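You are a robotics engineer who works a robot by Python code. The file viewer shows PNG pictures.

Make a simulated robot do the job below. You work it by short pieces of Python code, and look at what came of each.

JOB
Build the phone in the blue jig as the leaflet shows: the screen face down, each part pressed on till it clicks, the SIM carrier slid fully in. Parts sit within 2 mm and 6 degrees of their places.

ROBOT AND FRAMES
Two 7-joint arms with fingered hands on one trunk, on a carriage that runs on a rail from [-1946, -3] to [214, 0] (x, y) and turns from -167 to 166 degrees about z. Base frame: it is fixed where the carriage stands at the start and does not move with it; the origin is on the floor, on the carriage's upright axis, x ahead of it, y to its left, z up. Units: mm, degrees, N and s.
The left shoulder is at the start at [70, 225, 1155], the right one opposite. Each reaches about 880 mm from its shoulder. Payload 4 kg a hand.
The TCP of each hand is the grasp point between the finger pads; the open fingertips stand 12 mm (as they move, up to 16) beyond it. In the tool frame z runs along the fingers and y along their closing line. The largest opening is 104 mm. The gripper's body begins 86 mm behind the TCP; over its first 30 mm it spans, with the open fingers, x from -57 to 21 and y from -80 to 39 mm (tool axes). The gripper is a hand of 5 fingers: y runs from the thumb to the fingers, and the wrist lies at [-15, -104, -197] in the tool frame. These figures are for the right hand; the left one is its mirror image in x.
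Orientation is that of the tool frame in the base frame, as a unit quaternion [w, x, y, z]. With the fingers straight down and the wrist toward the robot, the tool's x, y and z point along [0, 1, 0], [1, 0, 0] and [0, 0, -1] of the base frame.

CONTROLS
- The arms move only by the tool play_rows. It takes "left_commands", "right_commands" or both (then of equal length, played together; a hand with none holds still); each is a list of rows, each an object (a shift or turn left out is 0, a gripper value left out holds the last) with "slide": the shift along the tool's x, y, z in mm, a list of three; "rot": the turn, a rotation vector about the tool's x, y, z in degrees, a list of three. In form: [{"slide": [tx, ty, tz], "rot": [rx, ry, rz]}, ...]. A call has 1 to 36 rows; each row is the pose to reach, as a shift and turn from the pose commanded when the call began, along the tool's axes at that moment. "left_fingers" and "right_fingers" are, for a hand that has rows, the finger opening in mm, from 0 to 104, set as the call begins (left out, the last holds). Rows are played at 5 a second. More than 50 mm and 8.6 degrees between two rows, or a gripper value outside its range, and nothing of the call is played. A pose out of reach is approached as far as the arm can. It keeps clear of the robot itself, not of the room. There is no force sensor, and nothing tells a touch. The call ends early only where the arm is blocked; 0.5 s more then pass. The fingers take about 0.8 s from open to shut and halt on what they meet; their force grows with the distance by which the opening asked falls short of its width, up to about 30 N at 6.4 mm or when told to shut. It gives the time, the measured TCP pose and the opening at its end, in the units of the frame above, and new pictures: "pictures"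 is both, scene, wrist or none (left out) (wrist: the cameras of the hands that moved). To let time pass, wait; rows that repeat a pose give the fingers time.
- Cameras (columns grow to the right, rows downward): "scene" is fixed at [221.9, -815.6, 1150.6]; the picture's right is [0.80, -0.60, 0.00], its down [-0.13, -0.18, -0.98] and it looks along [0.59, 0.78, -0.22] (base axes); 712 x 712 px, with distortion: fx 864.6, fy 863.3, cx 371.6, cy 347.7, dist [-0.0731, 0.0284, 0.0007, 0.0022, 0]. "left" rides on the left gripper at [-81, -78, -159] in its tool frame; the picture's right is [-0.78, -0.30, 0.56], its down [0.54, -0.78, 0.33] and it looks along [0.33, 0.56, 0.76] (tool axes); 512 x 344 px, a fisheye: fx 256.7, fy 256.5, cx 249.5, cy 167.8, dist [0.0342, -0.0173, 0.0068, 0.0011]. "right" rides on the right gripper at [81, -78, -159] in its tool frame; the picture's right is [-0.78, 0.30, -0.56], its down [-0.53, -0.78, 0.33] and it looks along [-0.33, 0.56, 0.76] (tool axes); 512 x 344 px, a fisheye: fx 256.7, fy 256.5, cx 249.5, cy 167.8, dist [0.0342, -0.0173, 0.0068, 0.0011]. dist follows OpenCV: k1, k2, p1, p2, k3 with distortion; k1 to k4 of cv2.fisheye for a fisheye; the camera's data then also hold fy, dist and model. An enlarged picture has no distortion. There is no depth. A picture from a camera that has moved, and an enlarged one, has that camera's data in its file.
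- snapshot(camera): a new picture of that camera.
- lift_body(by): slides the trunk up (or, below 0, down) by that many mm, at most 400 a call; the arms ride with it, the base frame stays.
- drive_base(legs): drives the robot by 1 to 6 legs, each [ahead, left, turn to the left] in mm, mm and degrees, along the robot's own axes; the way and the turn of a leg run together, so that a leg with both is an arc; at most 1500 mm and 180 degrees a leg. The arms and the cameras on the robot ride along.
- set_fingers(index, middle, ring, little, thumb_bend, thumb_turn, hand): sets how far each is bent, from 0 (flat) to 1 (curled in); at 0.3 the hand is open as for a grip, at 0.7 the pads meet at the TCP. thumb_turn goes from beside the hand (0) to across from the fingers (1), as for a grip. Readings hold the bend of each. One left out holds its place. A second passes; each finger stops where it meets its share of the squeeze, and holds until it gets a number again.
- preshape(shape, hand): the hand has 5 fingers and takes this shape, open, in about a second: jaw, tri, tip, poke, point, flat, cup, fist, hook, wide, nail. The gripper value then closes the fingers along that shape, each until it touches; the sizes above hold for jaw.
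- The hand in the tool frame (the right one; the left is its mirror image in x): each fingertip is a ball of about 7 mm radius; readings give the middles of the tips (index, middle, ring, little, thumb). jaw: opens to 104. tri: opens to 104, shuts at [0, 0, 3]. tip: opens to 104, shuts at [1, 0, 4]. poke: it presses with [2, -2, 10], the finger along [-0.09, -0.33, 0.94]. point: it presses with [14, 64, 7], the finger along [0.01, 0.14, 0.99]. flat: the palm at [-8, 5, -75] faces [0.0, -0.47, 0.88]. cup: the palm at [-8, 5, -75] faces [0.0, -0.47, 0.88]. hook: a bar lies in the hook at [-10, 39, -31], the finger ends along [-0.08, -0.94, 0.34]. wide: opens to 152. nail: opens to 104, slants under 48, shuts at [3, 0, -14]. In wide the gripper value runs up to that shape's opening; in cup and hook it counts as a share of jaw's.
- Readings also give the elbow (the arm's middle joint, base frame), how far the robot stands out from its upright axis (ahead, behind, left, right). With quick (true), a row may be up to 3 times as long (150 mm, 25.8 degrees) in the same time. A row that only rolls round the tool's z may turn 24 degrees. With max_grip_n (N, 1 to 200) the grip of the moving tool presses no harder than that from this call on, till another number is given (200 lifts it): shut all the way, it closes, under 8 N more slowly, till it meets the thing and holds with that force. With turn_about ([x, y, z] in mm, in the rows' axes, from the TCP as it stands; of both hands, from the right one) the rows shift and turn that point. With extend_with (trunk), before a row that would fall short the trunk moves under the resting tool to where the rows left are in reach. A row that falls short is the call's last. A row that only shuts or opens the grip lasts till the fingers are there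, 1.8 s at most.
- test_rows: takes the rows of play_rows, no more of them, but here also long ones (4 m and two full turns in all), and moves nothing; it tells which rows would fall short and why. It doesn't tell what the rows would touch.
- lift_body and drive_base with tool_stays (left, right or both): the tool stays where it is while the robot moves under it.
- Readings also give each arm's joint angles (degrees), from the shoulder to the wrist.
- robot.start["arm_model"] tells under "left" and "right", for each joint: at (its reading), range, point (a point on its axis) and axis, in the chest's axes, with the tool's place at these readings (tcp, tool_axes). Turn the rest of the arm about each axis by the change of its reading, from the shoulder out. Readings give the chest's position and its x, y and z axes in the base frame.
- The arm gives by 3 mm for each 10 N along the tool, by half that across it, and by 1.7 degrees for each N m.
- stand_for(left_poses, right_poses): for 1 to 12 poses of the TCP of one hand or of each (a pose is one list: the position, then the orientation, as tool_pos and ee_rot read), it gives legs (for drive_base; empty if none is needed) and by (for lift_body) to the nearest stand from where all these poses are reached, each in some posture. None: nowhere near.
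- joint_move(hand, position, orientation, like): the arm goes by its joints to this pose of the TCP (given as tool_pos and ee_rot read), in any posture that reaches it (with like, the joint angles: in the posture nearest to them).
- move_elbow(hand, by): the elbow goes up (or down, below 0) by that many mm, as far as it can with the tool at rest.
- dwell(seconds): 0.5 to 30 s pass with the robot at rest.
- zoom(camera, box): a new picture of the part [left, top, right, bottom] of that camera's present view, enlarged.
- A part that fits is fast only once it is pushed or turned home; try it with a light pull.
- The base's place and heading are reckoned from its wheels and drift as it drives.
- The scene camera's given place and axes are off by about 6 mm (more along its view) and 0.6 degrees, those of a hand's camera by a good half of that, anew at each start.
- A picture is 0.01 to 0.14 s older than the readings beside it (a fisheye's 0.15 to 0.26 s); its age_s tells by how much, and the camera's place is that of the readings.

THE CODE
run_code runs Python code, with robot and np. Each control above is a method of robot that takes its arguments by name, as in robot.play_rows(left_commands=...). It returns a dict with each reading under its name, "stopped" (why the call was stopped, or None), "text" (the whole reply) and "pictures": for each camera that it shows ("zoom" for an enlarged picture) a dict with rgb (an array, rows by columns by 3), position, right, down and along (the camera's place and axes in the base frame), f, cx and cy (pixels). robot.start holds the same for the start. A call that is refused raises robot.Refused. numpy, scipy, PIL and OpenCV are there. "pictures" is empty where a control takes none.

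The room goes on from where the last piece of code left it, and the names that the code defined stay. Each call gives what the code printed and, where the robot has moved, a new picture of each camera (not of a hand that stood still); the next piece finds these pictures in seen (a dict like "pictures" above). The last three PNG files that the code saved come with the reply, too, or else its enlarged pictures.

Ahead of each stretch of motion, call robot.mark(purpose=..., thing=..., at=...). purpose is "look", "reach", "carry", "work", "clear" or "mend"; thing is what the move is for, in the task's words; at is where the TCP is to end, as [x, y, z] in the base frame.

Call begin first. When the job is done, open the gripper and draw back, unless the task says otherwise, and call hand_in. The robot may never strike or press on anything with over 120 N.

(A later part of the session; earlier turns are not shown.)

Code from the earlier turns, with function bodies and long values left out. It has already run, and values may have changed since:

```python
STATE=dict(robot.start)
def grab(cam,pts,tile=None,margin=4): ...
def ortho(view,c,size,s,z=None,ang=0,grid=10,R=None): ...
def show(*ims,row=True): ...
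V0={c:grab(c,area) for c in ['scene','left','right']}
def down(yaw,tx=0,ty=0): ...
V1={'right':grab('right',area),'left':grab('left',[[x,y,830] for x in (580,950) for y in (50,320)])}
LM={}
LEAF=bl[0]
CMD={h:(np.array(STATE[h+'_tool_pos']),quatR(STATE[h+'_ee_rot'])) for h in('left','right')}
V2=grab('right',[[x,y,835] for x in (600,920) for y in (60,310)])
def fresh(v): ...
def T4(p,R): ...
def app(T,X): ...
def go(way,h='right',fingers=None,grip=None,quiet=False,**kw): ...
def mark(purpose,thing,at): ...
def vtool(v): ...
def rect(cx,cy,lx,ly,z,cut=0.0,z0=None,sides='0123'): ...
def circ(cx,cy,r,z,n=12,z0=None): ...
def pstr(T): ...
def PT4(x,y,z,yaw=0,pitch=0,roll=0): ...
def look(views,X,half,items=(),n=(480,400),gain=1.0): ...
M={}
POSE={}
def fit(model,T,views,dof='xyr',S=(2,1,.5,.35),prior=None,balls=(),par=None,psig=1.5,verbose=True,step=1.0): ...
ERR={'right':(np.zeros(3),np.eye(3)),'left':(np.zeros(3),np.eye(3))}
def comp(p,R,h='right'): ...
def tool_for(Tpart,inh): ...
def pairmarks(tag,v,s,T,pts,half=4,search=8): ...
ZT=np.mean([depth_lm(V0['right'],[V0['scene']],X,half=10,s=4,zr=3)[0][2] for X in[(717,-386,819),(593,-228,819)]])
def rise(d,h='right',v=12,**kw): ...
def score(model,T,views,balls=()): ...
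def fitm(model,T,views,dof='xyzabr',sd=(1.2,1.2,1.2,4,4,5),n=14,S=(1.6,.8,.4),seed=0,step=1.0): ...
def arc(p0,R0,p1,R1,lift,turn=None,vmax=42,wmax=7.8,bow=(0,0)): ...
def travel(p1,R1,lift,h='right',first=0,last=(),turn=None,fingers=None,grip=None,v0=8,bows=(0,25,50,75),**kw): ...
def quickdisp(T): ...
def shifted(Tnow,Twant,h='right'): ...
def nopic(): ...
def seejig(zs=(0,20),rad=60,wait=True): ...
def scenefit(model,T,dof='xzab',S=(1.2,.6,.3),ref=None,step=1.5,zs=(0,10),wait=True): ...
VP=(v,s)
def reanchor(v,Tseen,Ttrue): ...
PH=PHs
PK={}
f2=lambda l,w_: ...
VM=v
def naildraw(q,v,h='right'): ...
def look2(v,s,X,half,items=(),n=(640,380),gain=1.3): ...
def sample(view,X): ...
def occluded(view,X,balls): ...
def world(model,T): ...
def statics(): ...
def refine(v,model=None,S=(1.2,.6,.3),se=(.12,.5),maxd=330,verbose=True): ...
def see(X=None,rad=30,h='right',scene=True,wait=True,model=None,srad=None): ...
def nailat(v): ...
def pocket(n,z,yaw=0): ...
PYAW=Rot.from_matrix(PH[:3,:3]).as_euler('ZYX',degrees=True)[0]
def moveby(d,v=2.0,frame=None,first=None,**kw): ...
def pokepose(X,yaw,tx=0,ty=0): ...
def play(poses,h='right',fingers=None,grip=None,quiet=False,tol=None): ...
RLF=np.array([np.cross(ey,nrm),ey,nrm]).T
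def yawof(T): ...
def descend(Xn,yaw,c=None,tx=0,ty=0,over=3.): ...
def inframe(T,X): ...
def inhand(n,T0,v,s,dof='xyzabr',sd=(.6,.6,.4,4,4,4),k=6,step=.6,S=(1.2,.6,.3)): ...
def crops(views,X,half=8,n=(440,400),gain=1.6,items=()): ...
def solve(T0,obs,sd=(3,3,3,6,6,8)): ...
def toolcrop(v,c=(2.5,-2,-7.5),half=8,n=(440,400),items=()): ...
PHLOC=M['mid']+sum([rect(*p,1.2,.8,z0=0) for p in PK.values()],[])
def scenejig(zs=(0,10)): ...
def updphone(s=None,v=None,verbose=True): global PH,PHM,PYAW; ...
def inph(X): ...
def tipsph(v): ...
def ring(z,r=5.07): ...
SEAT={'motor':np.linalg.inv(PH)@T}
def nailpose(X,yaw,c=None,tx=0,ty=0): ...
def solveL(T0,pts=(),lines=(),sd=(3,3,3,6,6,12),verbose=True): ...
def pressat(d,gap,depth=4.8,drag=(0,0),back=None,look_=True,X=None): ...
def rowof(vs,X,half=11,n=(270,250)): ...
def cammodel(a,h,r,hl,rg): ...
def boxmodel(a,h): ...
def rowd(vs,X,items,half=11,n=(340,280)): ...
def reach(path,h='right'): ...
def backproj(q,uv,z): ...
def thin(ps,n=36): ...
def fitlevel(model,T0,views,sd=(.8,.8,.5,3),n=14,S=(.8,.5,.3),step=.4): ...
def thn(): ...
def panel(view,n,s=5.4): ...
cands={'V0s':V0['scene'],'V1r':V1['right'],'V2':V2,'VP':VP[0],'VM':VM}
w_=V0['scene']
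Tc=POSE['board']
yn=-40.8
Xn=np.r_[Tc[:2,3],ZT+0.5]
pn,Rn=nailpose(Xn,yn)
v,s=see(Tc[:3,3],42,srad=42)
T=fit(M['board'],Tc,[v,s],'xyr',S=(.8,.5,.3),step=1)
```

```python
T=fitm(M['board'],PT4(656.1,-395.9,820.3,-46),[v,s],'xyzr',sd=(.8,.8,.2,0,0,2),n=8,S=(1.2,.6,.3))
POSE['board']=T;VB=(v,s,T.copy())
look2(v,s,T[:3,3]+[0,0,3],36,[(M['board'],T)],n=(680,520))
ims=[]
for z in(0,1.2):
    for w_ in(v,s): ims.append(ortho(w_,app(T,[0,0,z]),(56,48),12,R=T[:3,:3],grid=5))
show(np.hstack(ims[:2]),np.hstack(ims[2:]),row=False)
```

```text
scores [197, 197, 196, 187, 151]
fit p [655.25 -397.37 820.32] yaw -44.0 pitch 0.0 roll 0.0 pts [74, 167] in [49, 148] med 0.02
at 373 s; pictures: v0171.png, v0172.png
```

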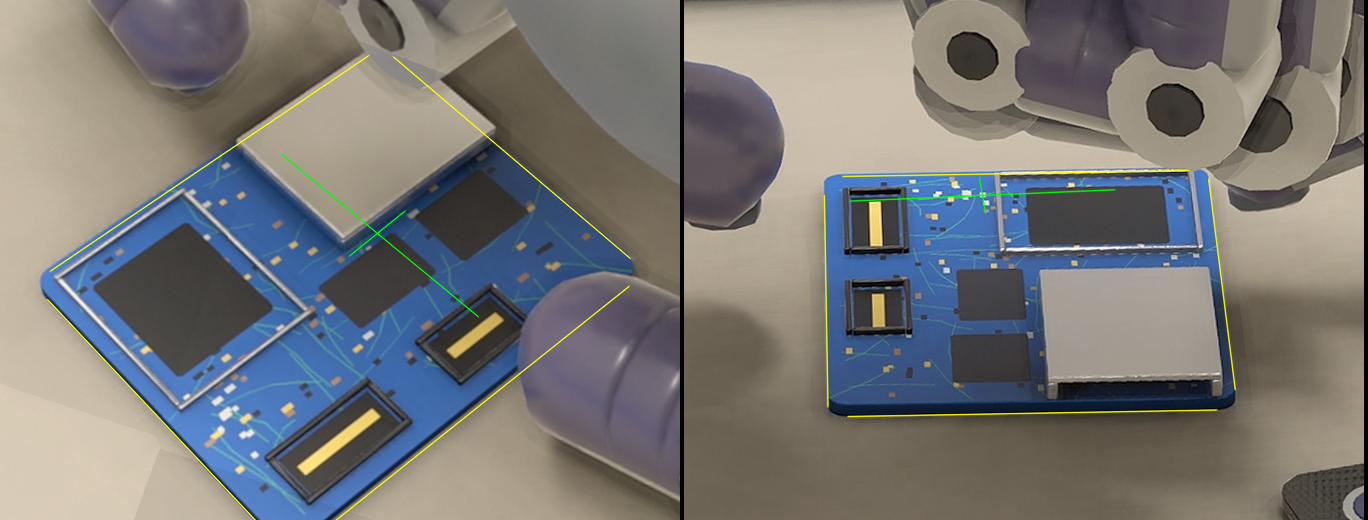

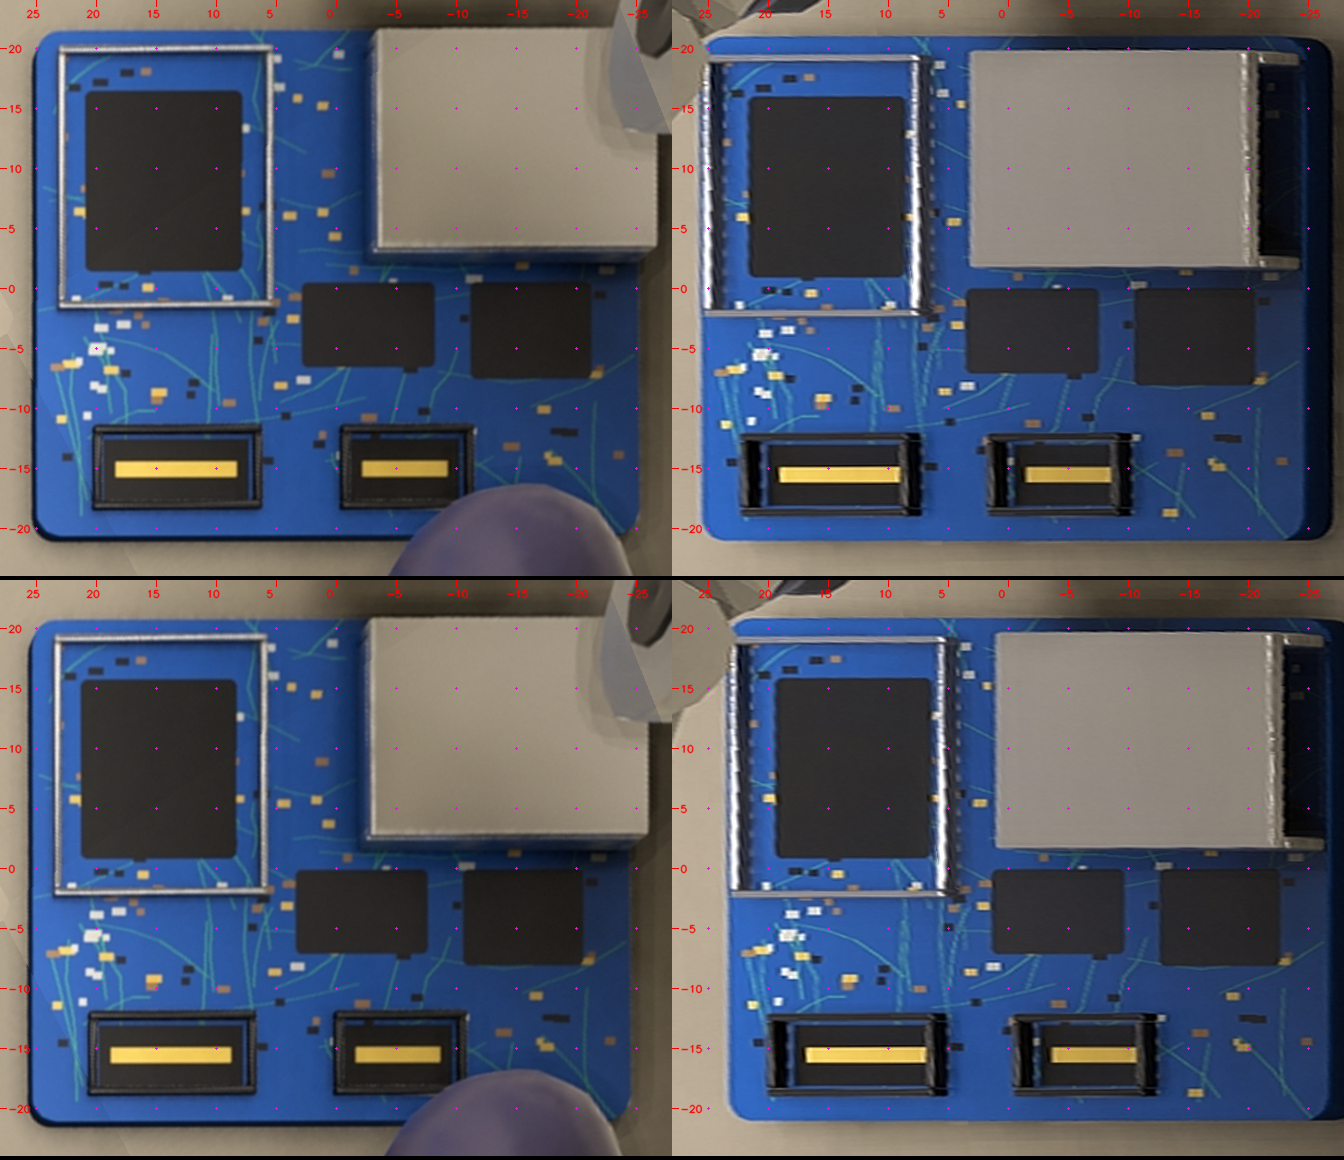

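```python
Tc=T;yn=yawof(Tc);Xn=app(Tc,[0,-1.5,0]);Xn[2]=ZT+0.3
NW=np.array([1.4,0,-6.2])
descend(Xn,yn,c=NW,over=4)
play([CMD['right']],fingers=0,grip=4.5,quiet=True)
v,s=see(Tc[:3,3],40,srad=40);print(nailat(v))
T=fit(M['board'],Tc,[v,s],'xyzabr',S=(1.5,.8,.4,.3),prior=[1,1,1,2,2,3]);INH=np.linalg.inv(T4(*vtool(v)))@T;print(pstr(INH))
look2(v,s,T[:3,3]+[0,0,2],34,[(M['board'],T)],n=(680,520))
```

```text
edges 807 in 526 marks 2 e [ 0.06  0.05  0.08 -2.17 -0.07 -0.28]
tool [ 653.85 -399.48  813.17] err [-0.5   0.31 -0.84] rot [-0.28 -0.    0.21] w 35.8 [[1.4, 24.6, -14.0], [1.5, -26.9, -14.5]]
[ 655.36 -397.    819.85]
fit p [655.46 -397.55 820.31] yaw -43.6 pitch 1.5 roll -0.1 pts [63, 104] in [59, 75] med 0.04 
p [2.47 -0.15 -7.15] yaw 89.9 pitch -1.6 roll -179.7
at 376 s; pictures: scene, right, v0173.png
```

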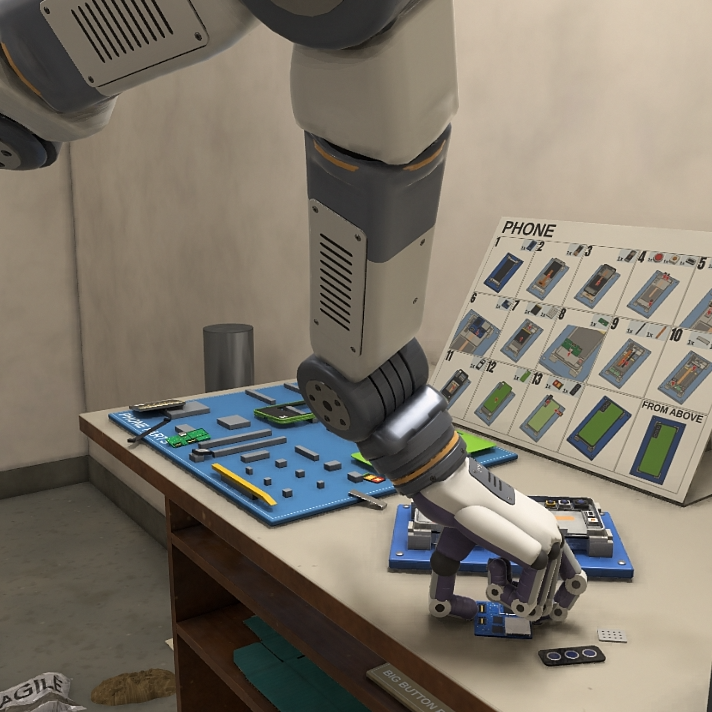

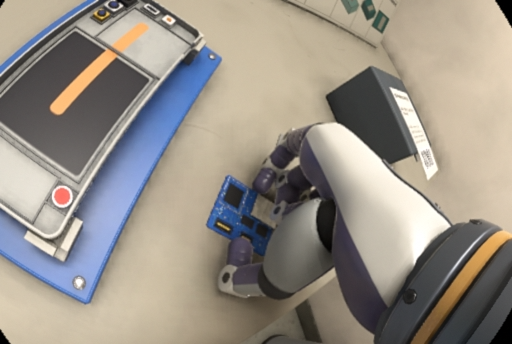

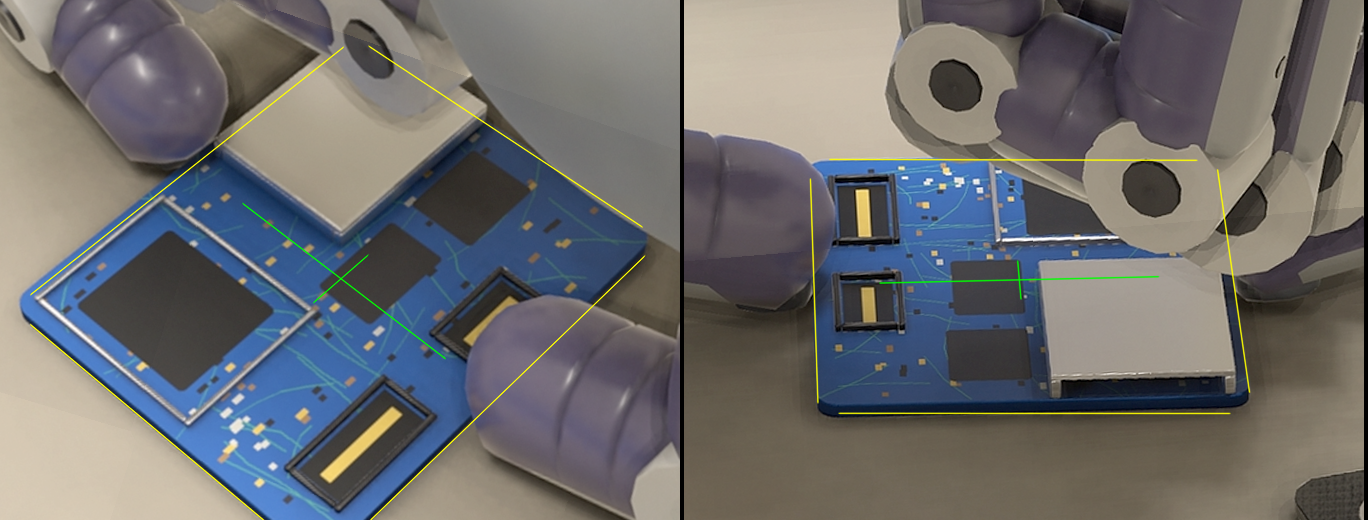

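```python
Tw=PH@PT4(PK['board'][0],PK['board'][1],11,0,-3,0);pg,Rg=tool_for(Tw,INH)
mark('carry','main board',pg-[0,0,7])
p,R=CMD['right'];go([(p+[0,0,3],R,1.5),(p+[0,0,9],R,3)],quiet=True)
v,s=see(Tc[:3,3]+[0,0,8],40,srad=40)
Tp=T4(*vtool(v))@INH
T=fit(M['board'],Tp,[v,s],'xyzabr',S=(1.5,.8,.4,.3),prior=[1,1,1,3,3,3]);INH=np.linalg.inv(T4(*vtool(v)))@T;print(pstr(INH))
look2(v,s,T[:3,3]+[0,0,2],34,[(M['board'],T)],n=(680,520))
```

```text
edges 845 in 549 marks 2 e [ 0.05  0.08  0.06 -1.13 -0.69 -0.5 ]
tool [ 653.04 -400.24  821.96] err [-1.31 -0.45 -1.05] rot [-0.23  0.11  0.19] w 35.1 [[2.2, 25.1, -12.1], [1.5, -26.9, -14.5]]
fit p [654.50 -398.56 829.12] yaw -43.6 pitch 0.4 roll -0.8 pts [78, 106] in [65, 103] med 0.02 
p [2.17 -0.11 -7.18] yaw 90.0 pitch -0.4 roll 179.6
at 378 s; pictures: scene, right, v0174.png
```

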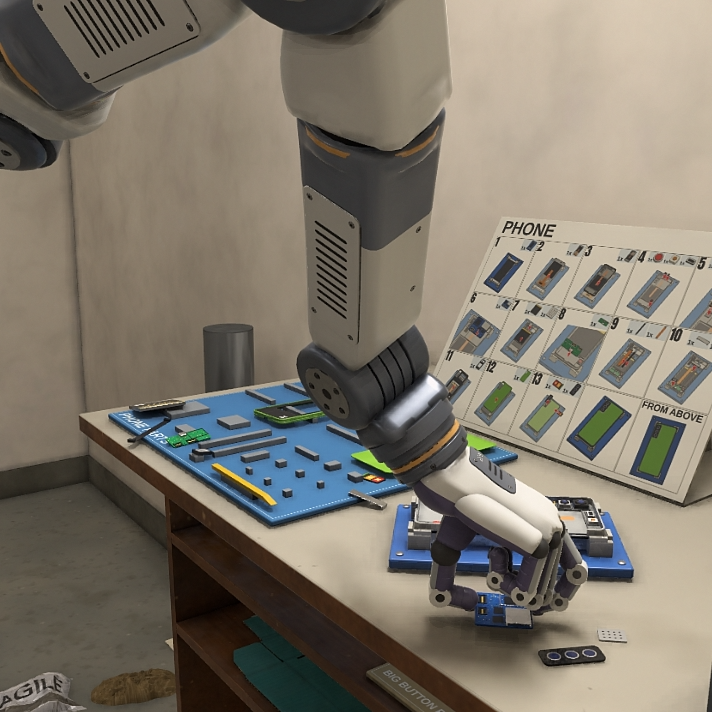

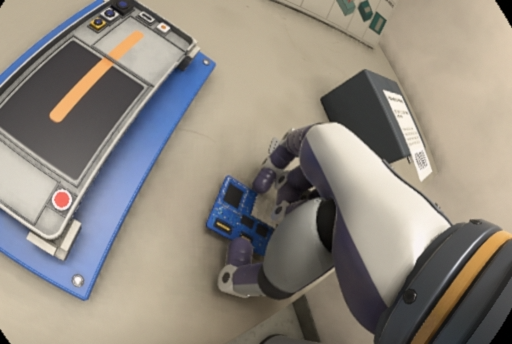

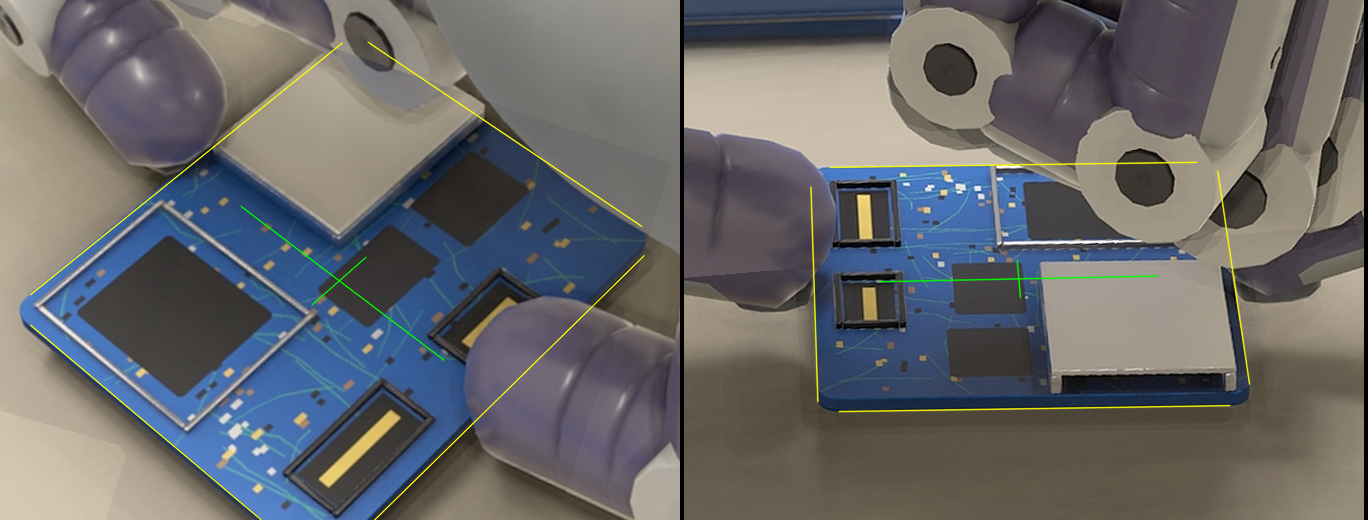

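```python
Tw=PH@PT4(PK['board'][0],PK['board'][1],11,0,-3.5,0);pg,Rg=tool_for(Tw,INH)
ERR['right']=(np.array([-1.0,0.3,-1.0]),np.eye(3))
travel(*comp(pg+[0,0,8],Rg),872,first=22,v0=8,last=[comp(pg,Rg)+(4,)],vmax=24)
v,s=see(Tw[:3,3],42,srad=42)
Tp=T4(*vtool(v))@INH;print(pstr(np.linalg.inv(PH)@Tp))
T=fit(M['board'],Tp,[v,s],'xyzabr',S=(1,.6,.3),prior=[1,1,1,3,3,3]);INH=np.linalg.inv(T4(*vtool(v)))@T;print(pstr(np.linalg.inv(PH)@T),pstr(INH))
look2(v,s,T[:3,3]+[0,0,-3],38,[(M['board'],T),(rect(0,0,42.8,50.8,1.2),pocket('board',0))],n=(680,560))
```

```text
t 380.9 right at [ 779.7 -344.1  852.8] err [ 0.06  0.9  -0.3 ] rot err [ 0.2   0.05 -0.14] w 35.1 tips [2.2, 25.1, -12.1] [1.5, -26.9, -14.5]
edges 710 in 483 marks 5 e [-0.01 -0.09  0.04 -1.73 -0.7  -0.53]
tool [ 777.51 -344.85  851.96] err [-2.14  0.14 -1.14] rot [ 0.17 -0.02 -0.05] w 35.1 [[2.2, 25.1, -12.1], [1.5, -26.9, -14.5]]
p [45.98 -10.51 10.87] yaw -0.1 pitch -3.4 roll 0.1
fit p [778.93 -343.14 859.22] yaw -41.8 pitch -2.8 roll -2.0 pts [80, 114] in [65, 89] med 0.04 
p [46.47 -10.39 10.95] yaw 0.0 pitch -2.8 roll -2.0 p [2.29 0.39 -7.23] yaw 89.9 pitch -1.0 roll 177.5
at 381 s; pictures: scene, right, v0175.png
```

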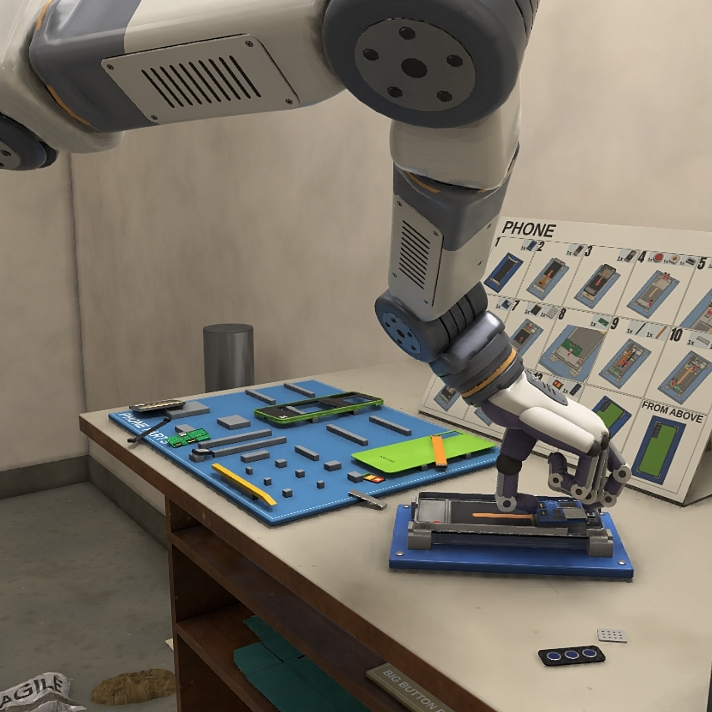

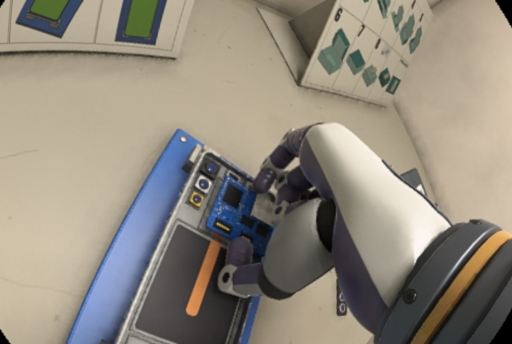

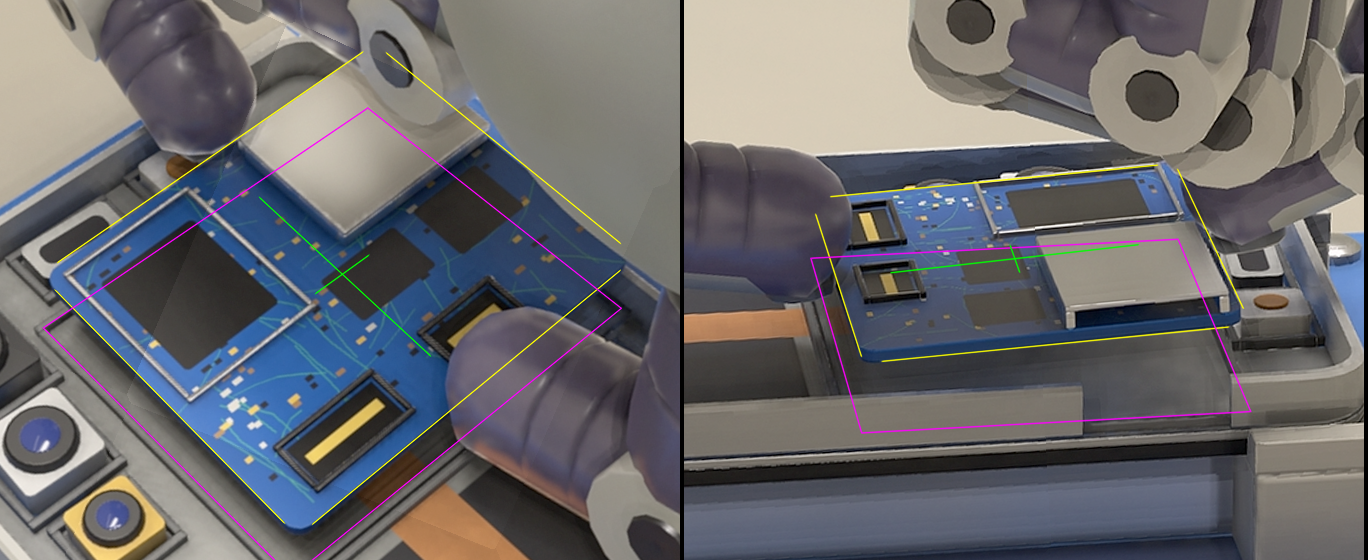

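```python
Tw=PH@PT4(PK['board'][0],PK['board'][1]+.1,4.2,0,-3.3,-.3);pg,Rg=shifted(T,Tw)
go([(pg+[0,0,4.5],Rg,1.5),(pg,Rg,1.3)],quiet=True)
v,s=see(Tw[:3,3],40,srad=40)
Tp=T4(*vtool(v))@INH;print(pstr(np.linalg.inv(PH)@Tp))
T=fit(M['board'],Tp,[v,s],'xyzabr',S=(.6,.3),prior=[.5,.5,.5,1,1,1]);print(pstr(np.linalg.inv(PH)@T))
look2(v,s,T[:3,3]+[0,0,-1],36,[(M['board'],Tp),(rect(0,0,44.4,52.4,1.2),pocket('board',0))],n=(680,560))
Q=crops([v],app(T,[20,24,-1]),7,(450,400),items=[(M['board'],Tp),(rect(0,0,44.4,52.4,1.2),pocket('board',0))])
Q=crops([v],app(T,[-20,24,-1]),7,(450,400),items=[(M['board'],Tp),(rect(0,0,44.4,52.4,1.2),pocket('board',0))])
```

```text
edges 667 in 445 marks 5 e [ 0.05 -0.03  0.04 -1.76 -0.4  -1.2 ]
tool [ 778.49 -344.17  844.99] err [-2.07  0.23 -1.35] rot [-0.13  0.11 -0.07] w 35.1 [[2.2, 25.1, -12.1], [1.5, -26.9, -14.5]]
p [46.66 -9.40 4.03] yaw -0.0 pitch -3.4 roll -0.6
fit p [779.59 -342.48 852.54] yaw -42.0 pitch -2.5 roll 0.3 pts [80, 82] in [75, 59] med 0.03 
p [46.52 -9.46 4.27] yaw -0.2 pitch -2.5 roll 0.3
at 383 s; pictures: scene, right, v0176.png, v0177.png, v0178.png
```

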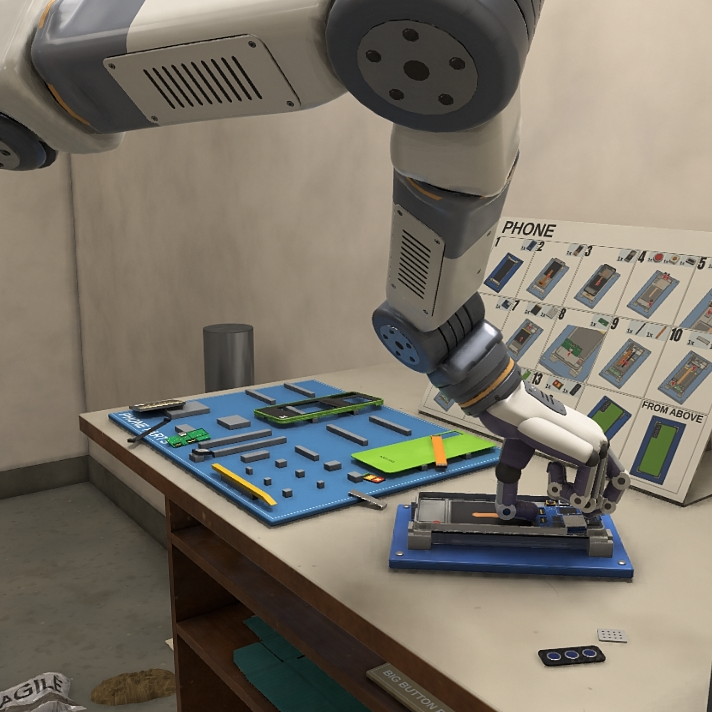

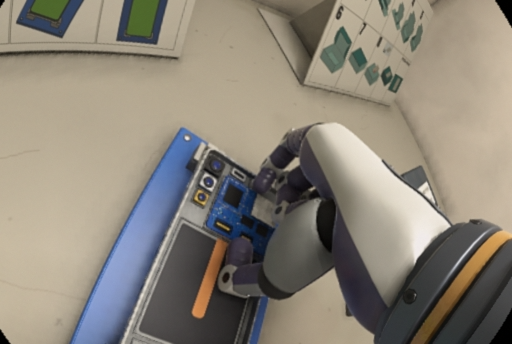

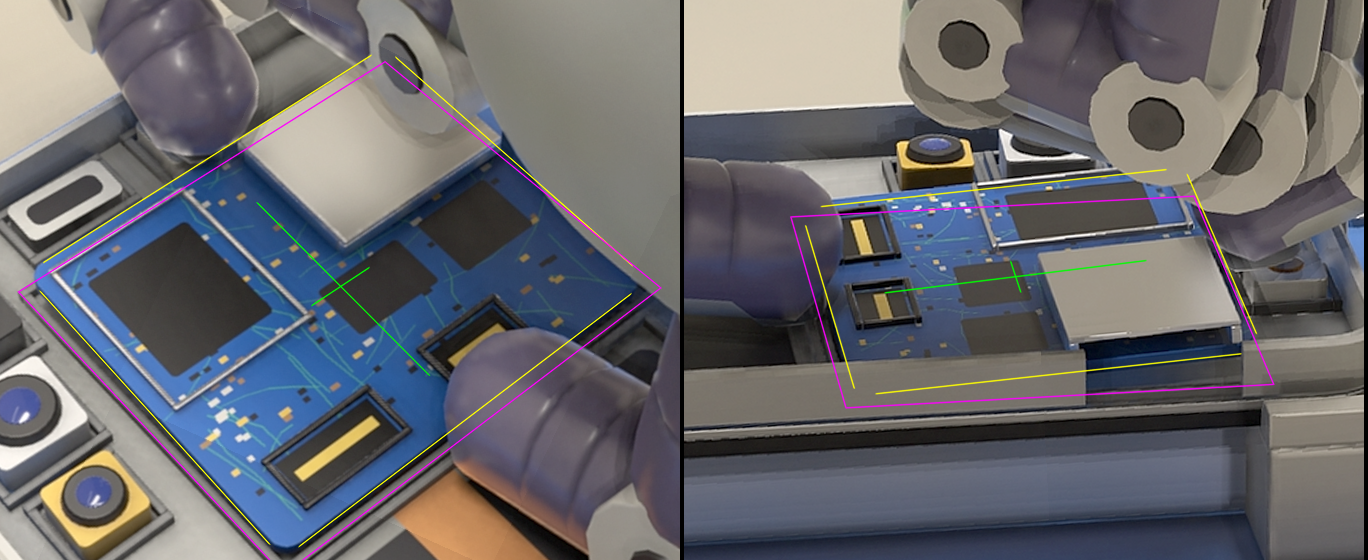

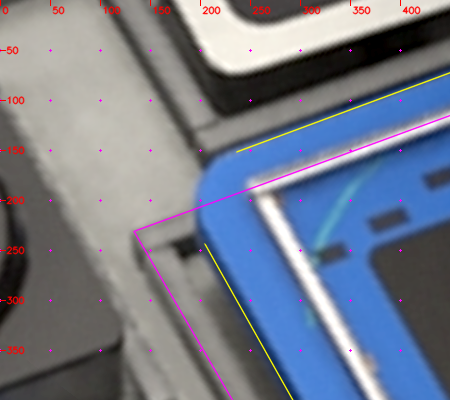

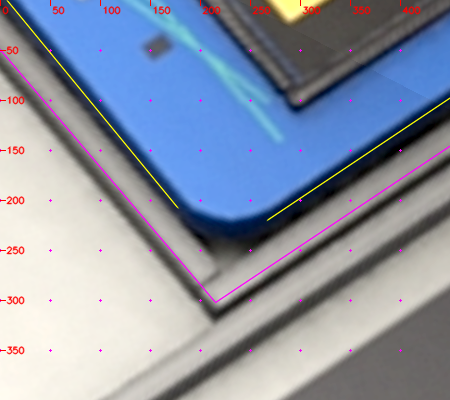

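```python
moveby([0.15,-0.1,-0.6],v=1)
play([CMD['right']]*2,fingers=41,quiet=True)
Xl=app(PH,[PK['board'][0]-4,PK['board'][1]+1.5,2.4]);p,R=CMD['right'];R2=down(PYAW)
f=STATE['right_fingertips'][4];TH=np.array([f[0],f[1]+1.8,-6.4])
pt=Xl+[0,0,5]-R2@TH-ERR['right'][0]
mark('work','main board',pt-[0,0,6])
go([(p+[0,0,7],R,3.5),(pt+[0,0,2],R2,9),(pt,R2,3)],quiet=True)
v,s=see(Xl,40,srad=40);pp,RR=vtool(v);print(inph(pp+RR@TH))
T=fit(M['board'],pocket('board',2.4),[v,s],'xyzr',S=(.8,.5,.3),prior=[.5,.5,.5,1,1,1.5]);print(pstr(np.linalg.inv(PH)@T))
look([v,s],T[:3,3]+[0,0,0],36,[(M['board'],T),(circ(0,0,4,0),T4(pp+RR@TH,np.eye(3)))],n=(680,560),gain=1.3)
```

```text
edges 671 in 473 marks 4 e [ 0.06 -0.1   0.   -2.4  -0.08 -1.04]
tool [ 797.39 -357.47  849.49] err [-2.57  0.91 -1.12] rot [-0.02 -0.15 -0.1 ] w 42.8 [[2.4, 28.5, -13.9], [2.1, -28.6, -14.7]]
[41.86 -7.9   7.57]
fit p [779.43 -343.02 850.99] yaw -42.1 pitch 0.0 roll 0.0 pts [106, 100] in [69, 83] med 0.06 
p [46.76 -9.96 2.72] yaw -0.3 pitch 0.0 roll 0.0
at 387 s; pictures: scene, right, v0179.png
```

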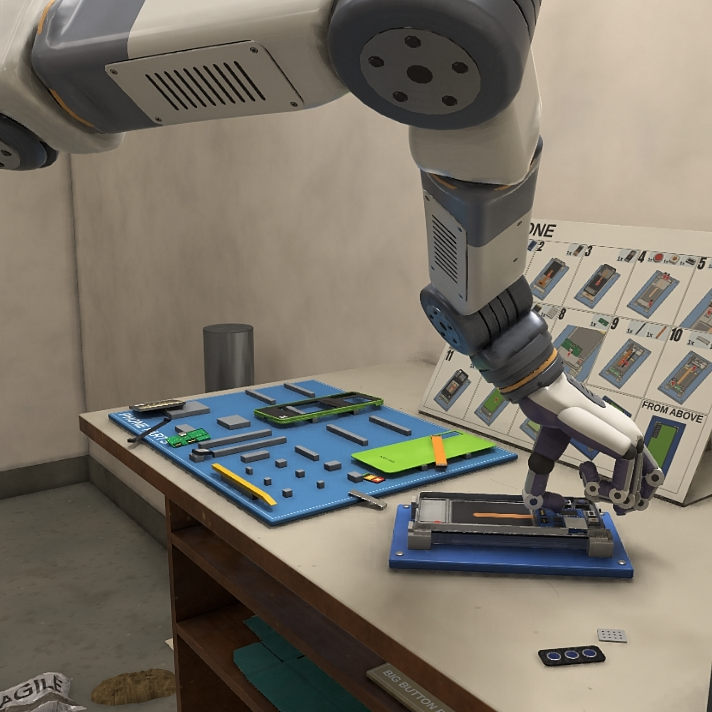

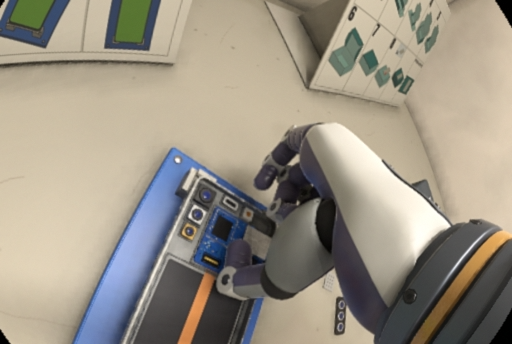

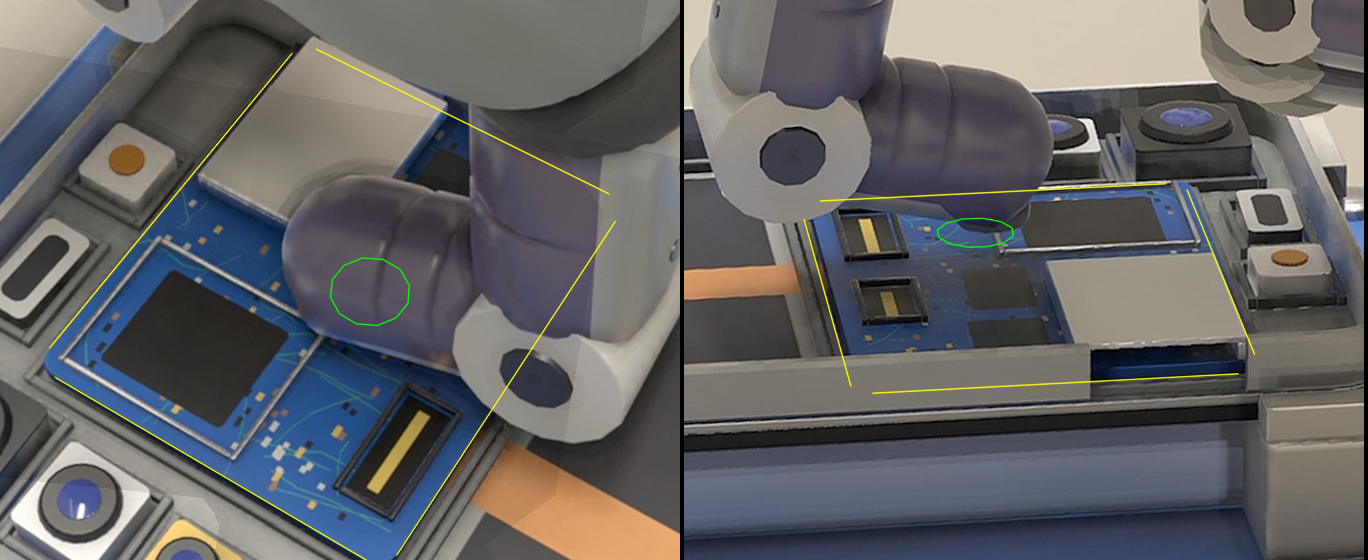

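```python
T1=T.copy()
vp,sp=pressat([-0.8,-1.5],5.8,8.0,(0,0),back=16,X=T1[:3,3])
sj=updphone()
v,s=see(T1[:3,3]+[0,0,2],40,srad=40)
T=fitm(M['board'],pocket('board',1.8),[v,s],'xyzr',sd=(.3,.3,.6,0,0,.5),n=6,S=(.6,.4,.3));print(pstr(np.linalg.inv(PH)@T))
T=fit(M['board'],T,[v,s],'xyzabr',S=(.4,.3));print(pstr(np.linalg.inv(PH)@T))
look([v,s],T[:3,3]+[0,0,0],36,[(M['board'],T)],n=(680,520),gain=1.3)
Q=crops([sp,s],app(T,[8,-15,0]),16,(680,300))
```

```text
edges 621 in 396 marks 4 e [ 0.06 -0.14  0.02 -2.6  -0.54 -0.68]
tool [ 795.84 -356.43  841.72] err [-2.52  2.54  4.91] rot [ 0.37 -0.15 -0.09] w 41.4 [[2.4, 28.5, -13.9], [0.8, -27.7, -14.2]]
phone moved p [0.63 -0.34 0.00] yaw -0.1 pitch 0.0 roll 0.0 | from first p [0.58 -0.23 0.00] yaw -0.0 pitch 0.0 roll 0.0
edges 717 in 517 marks 5 e [-0.06 -0.02 -0.02 -0.48 -0.26 -0.37]
tool [ 796.64 -358.34  860.66] err [-1.72  0.62 -0.16] rot [-0.05 -0.06 -0.14] w 41.5 [[2.4, 28.5, -13.9], [0.8, -27.7, -14.2]]
scores [209, 208, 195, 189, 188]
fit p [779.92 -343.36 850.11] yaw -42.2 pitch 0.0 roll 0.0 pts [115, 131] in [102, 112] med 0.03 
p [46.73 -9.49 1.84] yaw -0.2 pitch 0.0 roll 0.0
fit p [779.92 -343.36 850.10] yaw -42.1 pitch -0.1 roll 0.0 pts [115, 131] in [103, 112] med 0.03 
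p [46.74 -9.49 1.83] yaw -0.2 pitch -0.1 roll 0.0
at 392 s; pictures: scene, right, v0180.png, v0181.png
```

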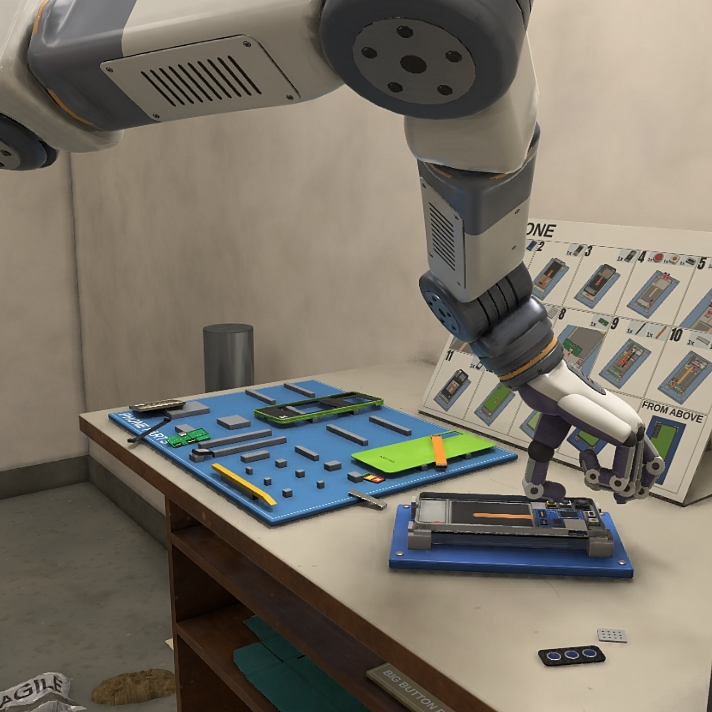

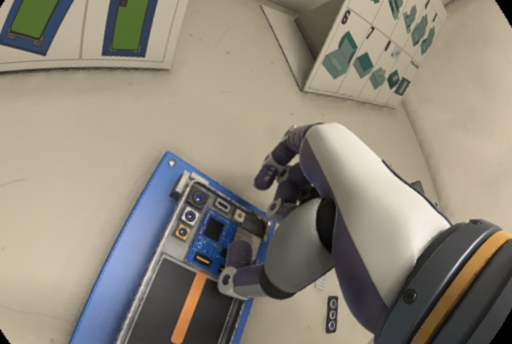

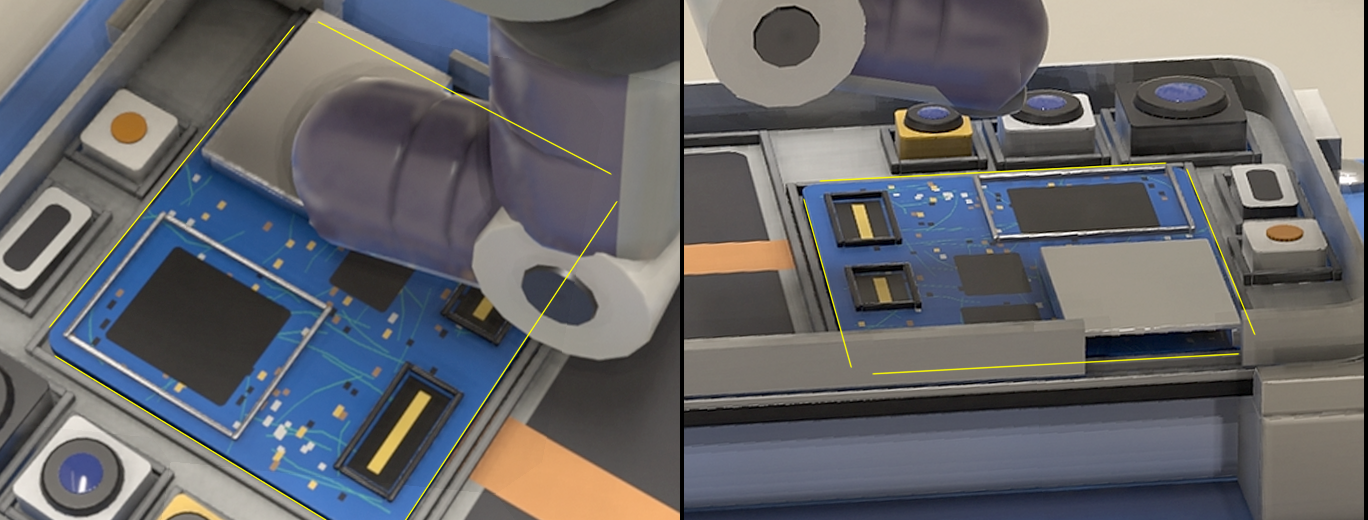

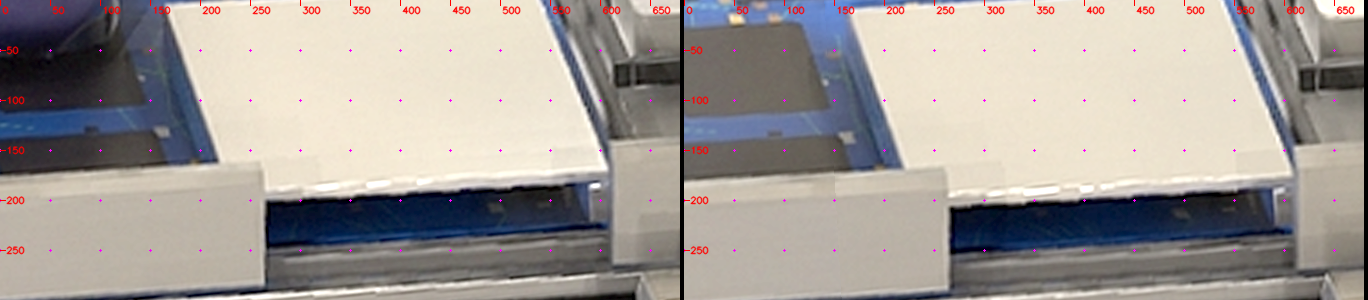

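```python
SEAT['board']=np.linalg.inv(PH)@T
B_=SEAT['board']
def ridge_ok(m):
    c=(m[0]+m[1])/2
    return True
PHLOC=[m for m in PHLOC if not (m[0][2]==0 and abs(abs(m[0][1])-4.15)<.2)]+[(np.array([22.,4.1,0]),np.array([-27,4.1,0.]),None),(np.array([-27.,-4.2,0]),np.array([22,-4.2,0.]),None)]
PHM=world(PHLOC,PH)
print(pstr(POSE['shield']),[(a_.round(1).tolist(),b_.round(1).tolist(),c_) for a_,b_,c_ in M['shield']])
s=fresh(grab('scene',[[703+a_,-461+b_,820] for a_ in(-20,20) for b_ in(-20,20)]))
T=fitm(M['shield'],POSE['shield'],[s],'xyr',sd=(2.5,2.5,0,0,0,4),n=16,step=.5)
look([s],T[:3,3],18,[(M['shield'],T)],n=(680,420),gain=1.0)
```

```text
p [703.31 -460.84 820.60] yaw 137.6 pitch 0.0 roll 0.0 [([9.9, -6.7, 0.0], [9.9, 6.7, 0.0], np.float64(-1.769909957414538)), ([8.9, 7.7, 0.0], [-8.9, 7.7, 0.0], np.float64(-1.769909957414538)), ([-9.9, 6.7, 0.0], [-9.9, -6.7, 0.0], np.float64(-1.769909957414538)), ([-8.9, -7.7, 0.0], [8.9, -7.7, 0.0], np.float64(-1.769909957414538))]
scores [51, 51, 50, 50, 50]
fit p [703.25 -461.94 820.60] yaw 136.0 pitch 0.0 roll 0.0 pts [122] in [119] med 0.04
at 392 s; pictures: v0182.png
```

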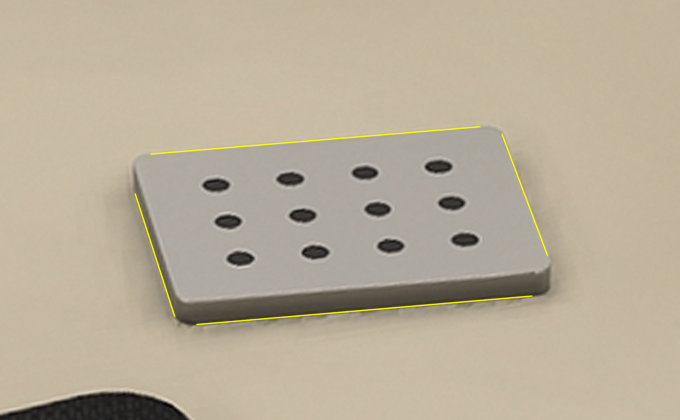

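```python
Tc=T@PT4(0,0,0,180);POSE['shield']=Tc
yn=yawof(Tc);Xn=np.r_[Tc[:2,3],ZT+0.3];NW=np.array([2.3,-0.3,-6.5]);pn,Rn=nailpose(Xn,yn,NW)
mark('reach','shield can',pn)
ERR['right']=(np.array([-1.2,0,-1.0]),np.eye(3))
travel(*comp(pn+[0,0,26],Rn),878,last=[comp(pn+[0,0,10],Rn)+(6,)],fingers=20,grip=4)
v,s=see(Tc[:3,3],28);print(nailat(v))
T=fit(M['shield'],Tc,[v,s],'xyzr',S=(1,.5,.3),step=.5,prior=[1,1,.3,1,1,3])
look2(v,s,T[:3,3]+[0,0,3],26,[(M['shield'],T)],n=(680,480))
```

```text
t 393.9 right at [ 704.1 -463.9  825.1] err [ 1.03 -0.1   1.2 ] rot err [0.   0.   0.08] w 19.2 tips [2.8, 16.6, -12.7] [2.1, -18.4, -15.6]
edges 416 in 308 marks 1 e [-0.03  0.01  0.06 -1.91  0.72 -0.44]
tool [ 701.34 -463.1   824.53] err [-1.73  0.71  0.63] rot [-0.12  0.03  0.11] w 19.2 [[2.8, 16.6, -12.7], [2.1, -18.4, -15.6]]
[ 702.85 -460.65  831.22]
fit p [702.88 -462.34 820.88] yaw -44.0 pitch 0.0 roll 0.0 pts [92, 122] in [92, 99] med 0.04
at 394 s; pictures: scene, right, v0183.png
```

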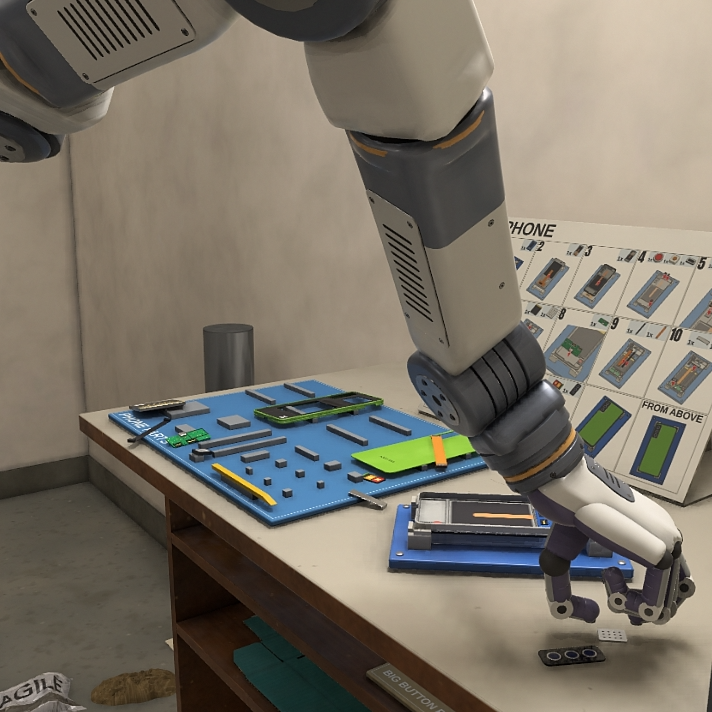

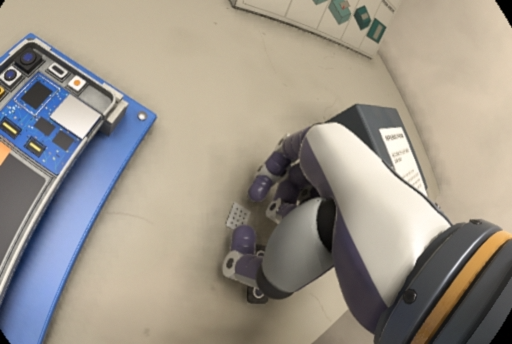

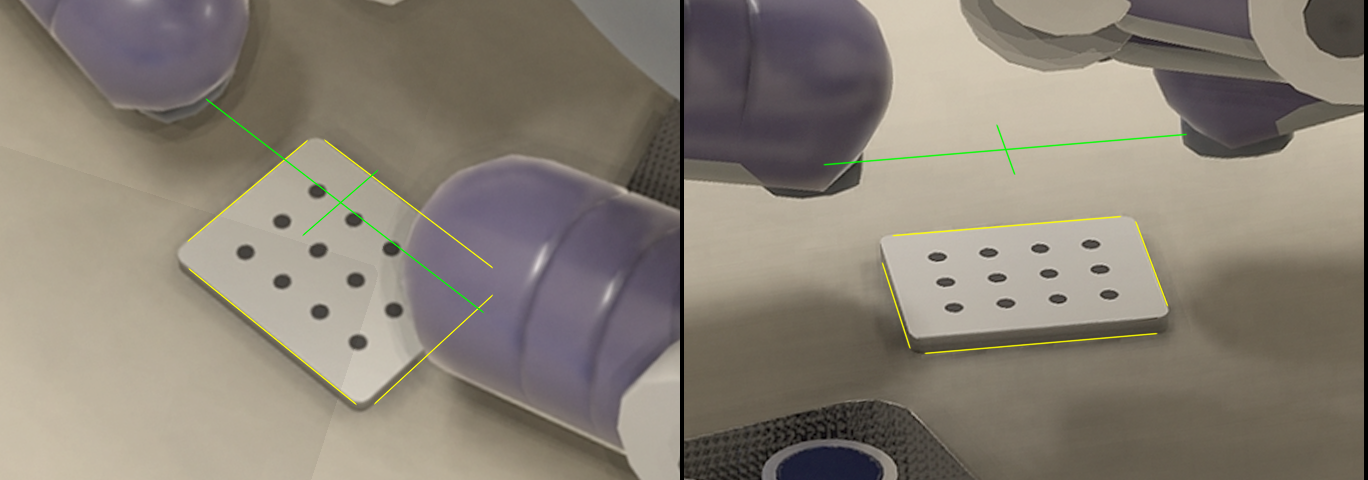

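```python
Tc=T;POSE['shield']=T;NW=np.array([2.3,0.5,-6.3]);Xn=np.r_[Tc[:2,3],ZT+0.7]
descend(Xn,yn,c=NW,over=4)
v,s=see(Tc[:3,3],26);pp,RR=vtool(v);print(pp+RR@NW)
look2(v,s,Tc[:3,3]+[0,0,1],20,[(M['shield'],Tc)],n=(680,420))
```

```text
edges 387 in 254 marks 1 e [-0.03  0.02 -0.01 -1.47 -0.12 -0.63]
tool [ 701.04 -463.    812.53] err [-1.62  1.36 -0.35] rot [-0.33  0.04  0.18] w 19.4 [[2.3, 16.9, -14.0], [2.1, -18.4, -15.6]]
[ 703.   -461.67  818.82]
at 396 s; pictures: scene, right, v0184.png
```

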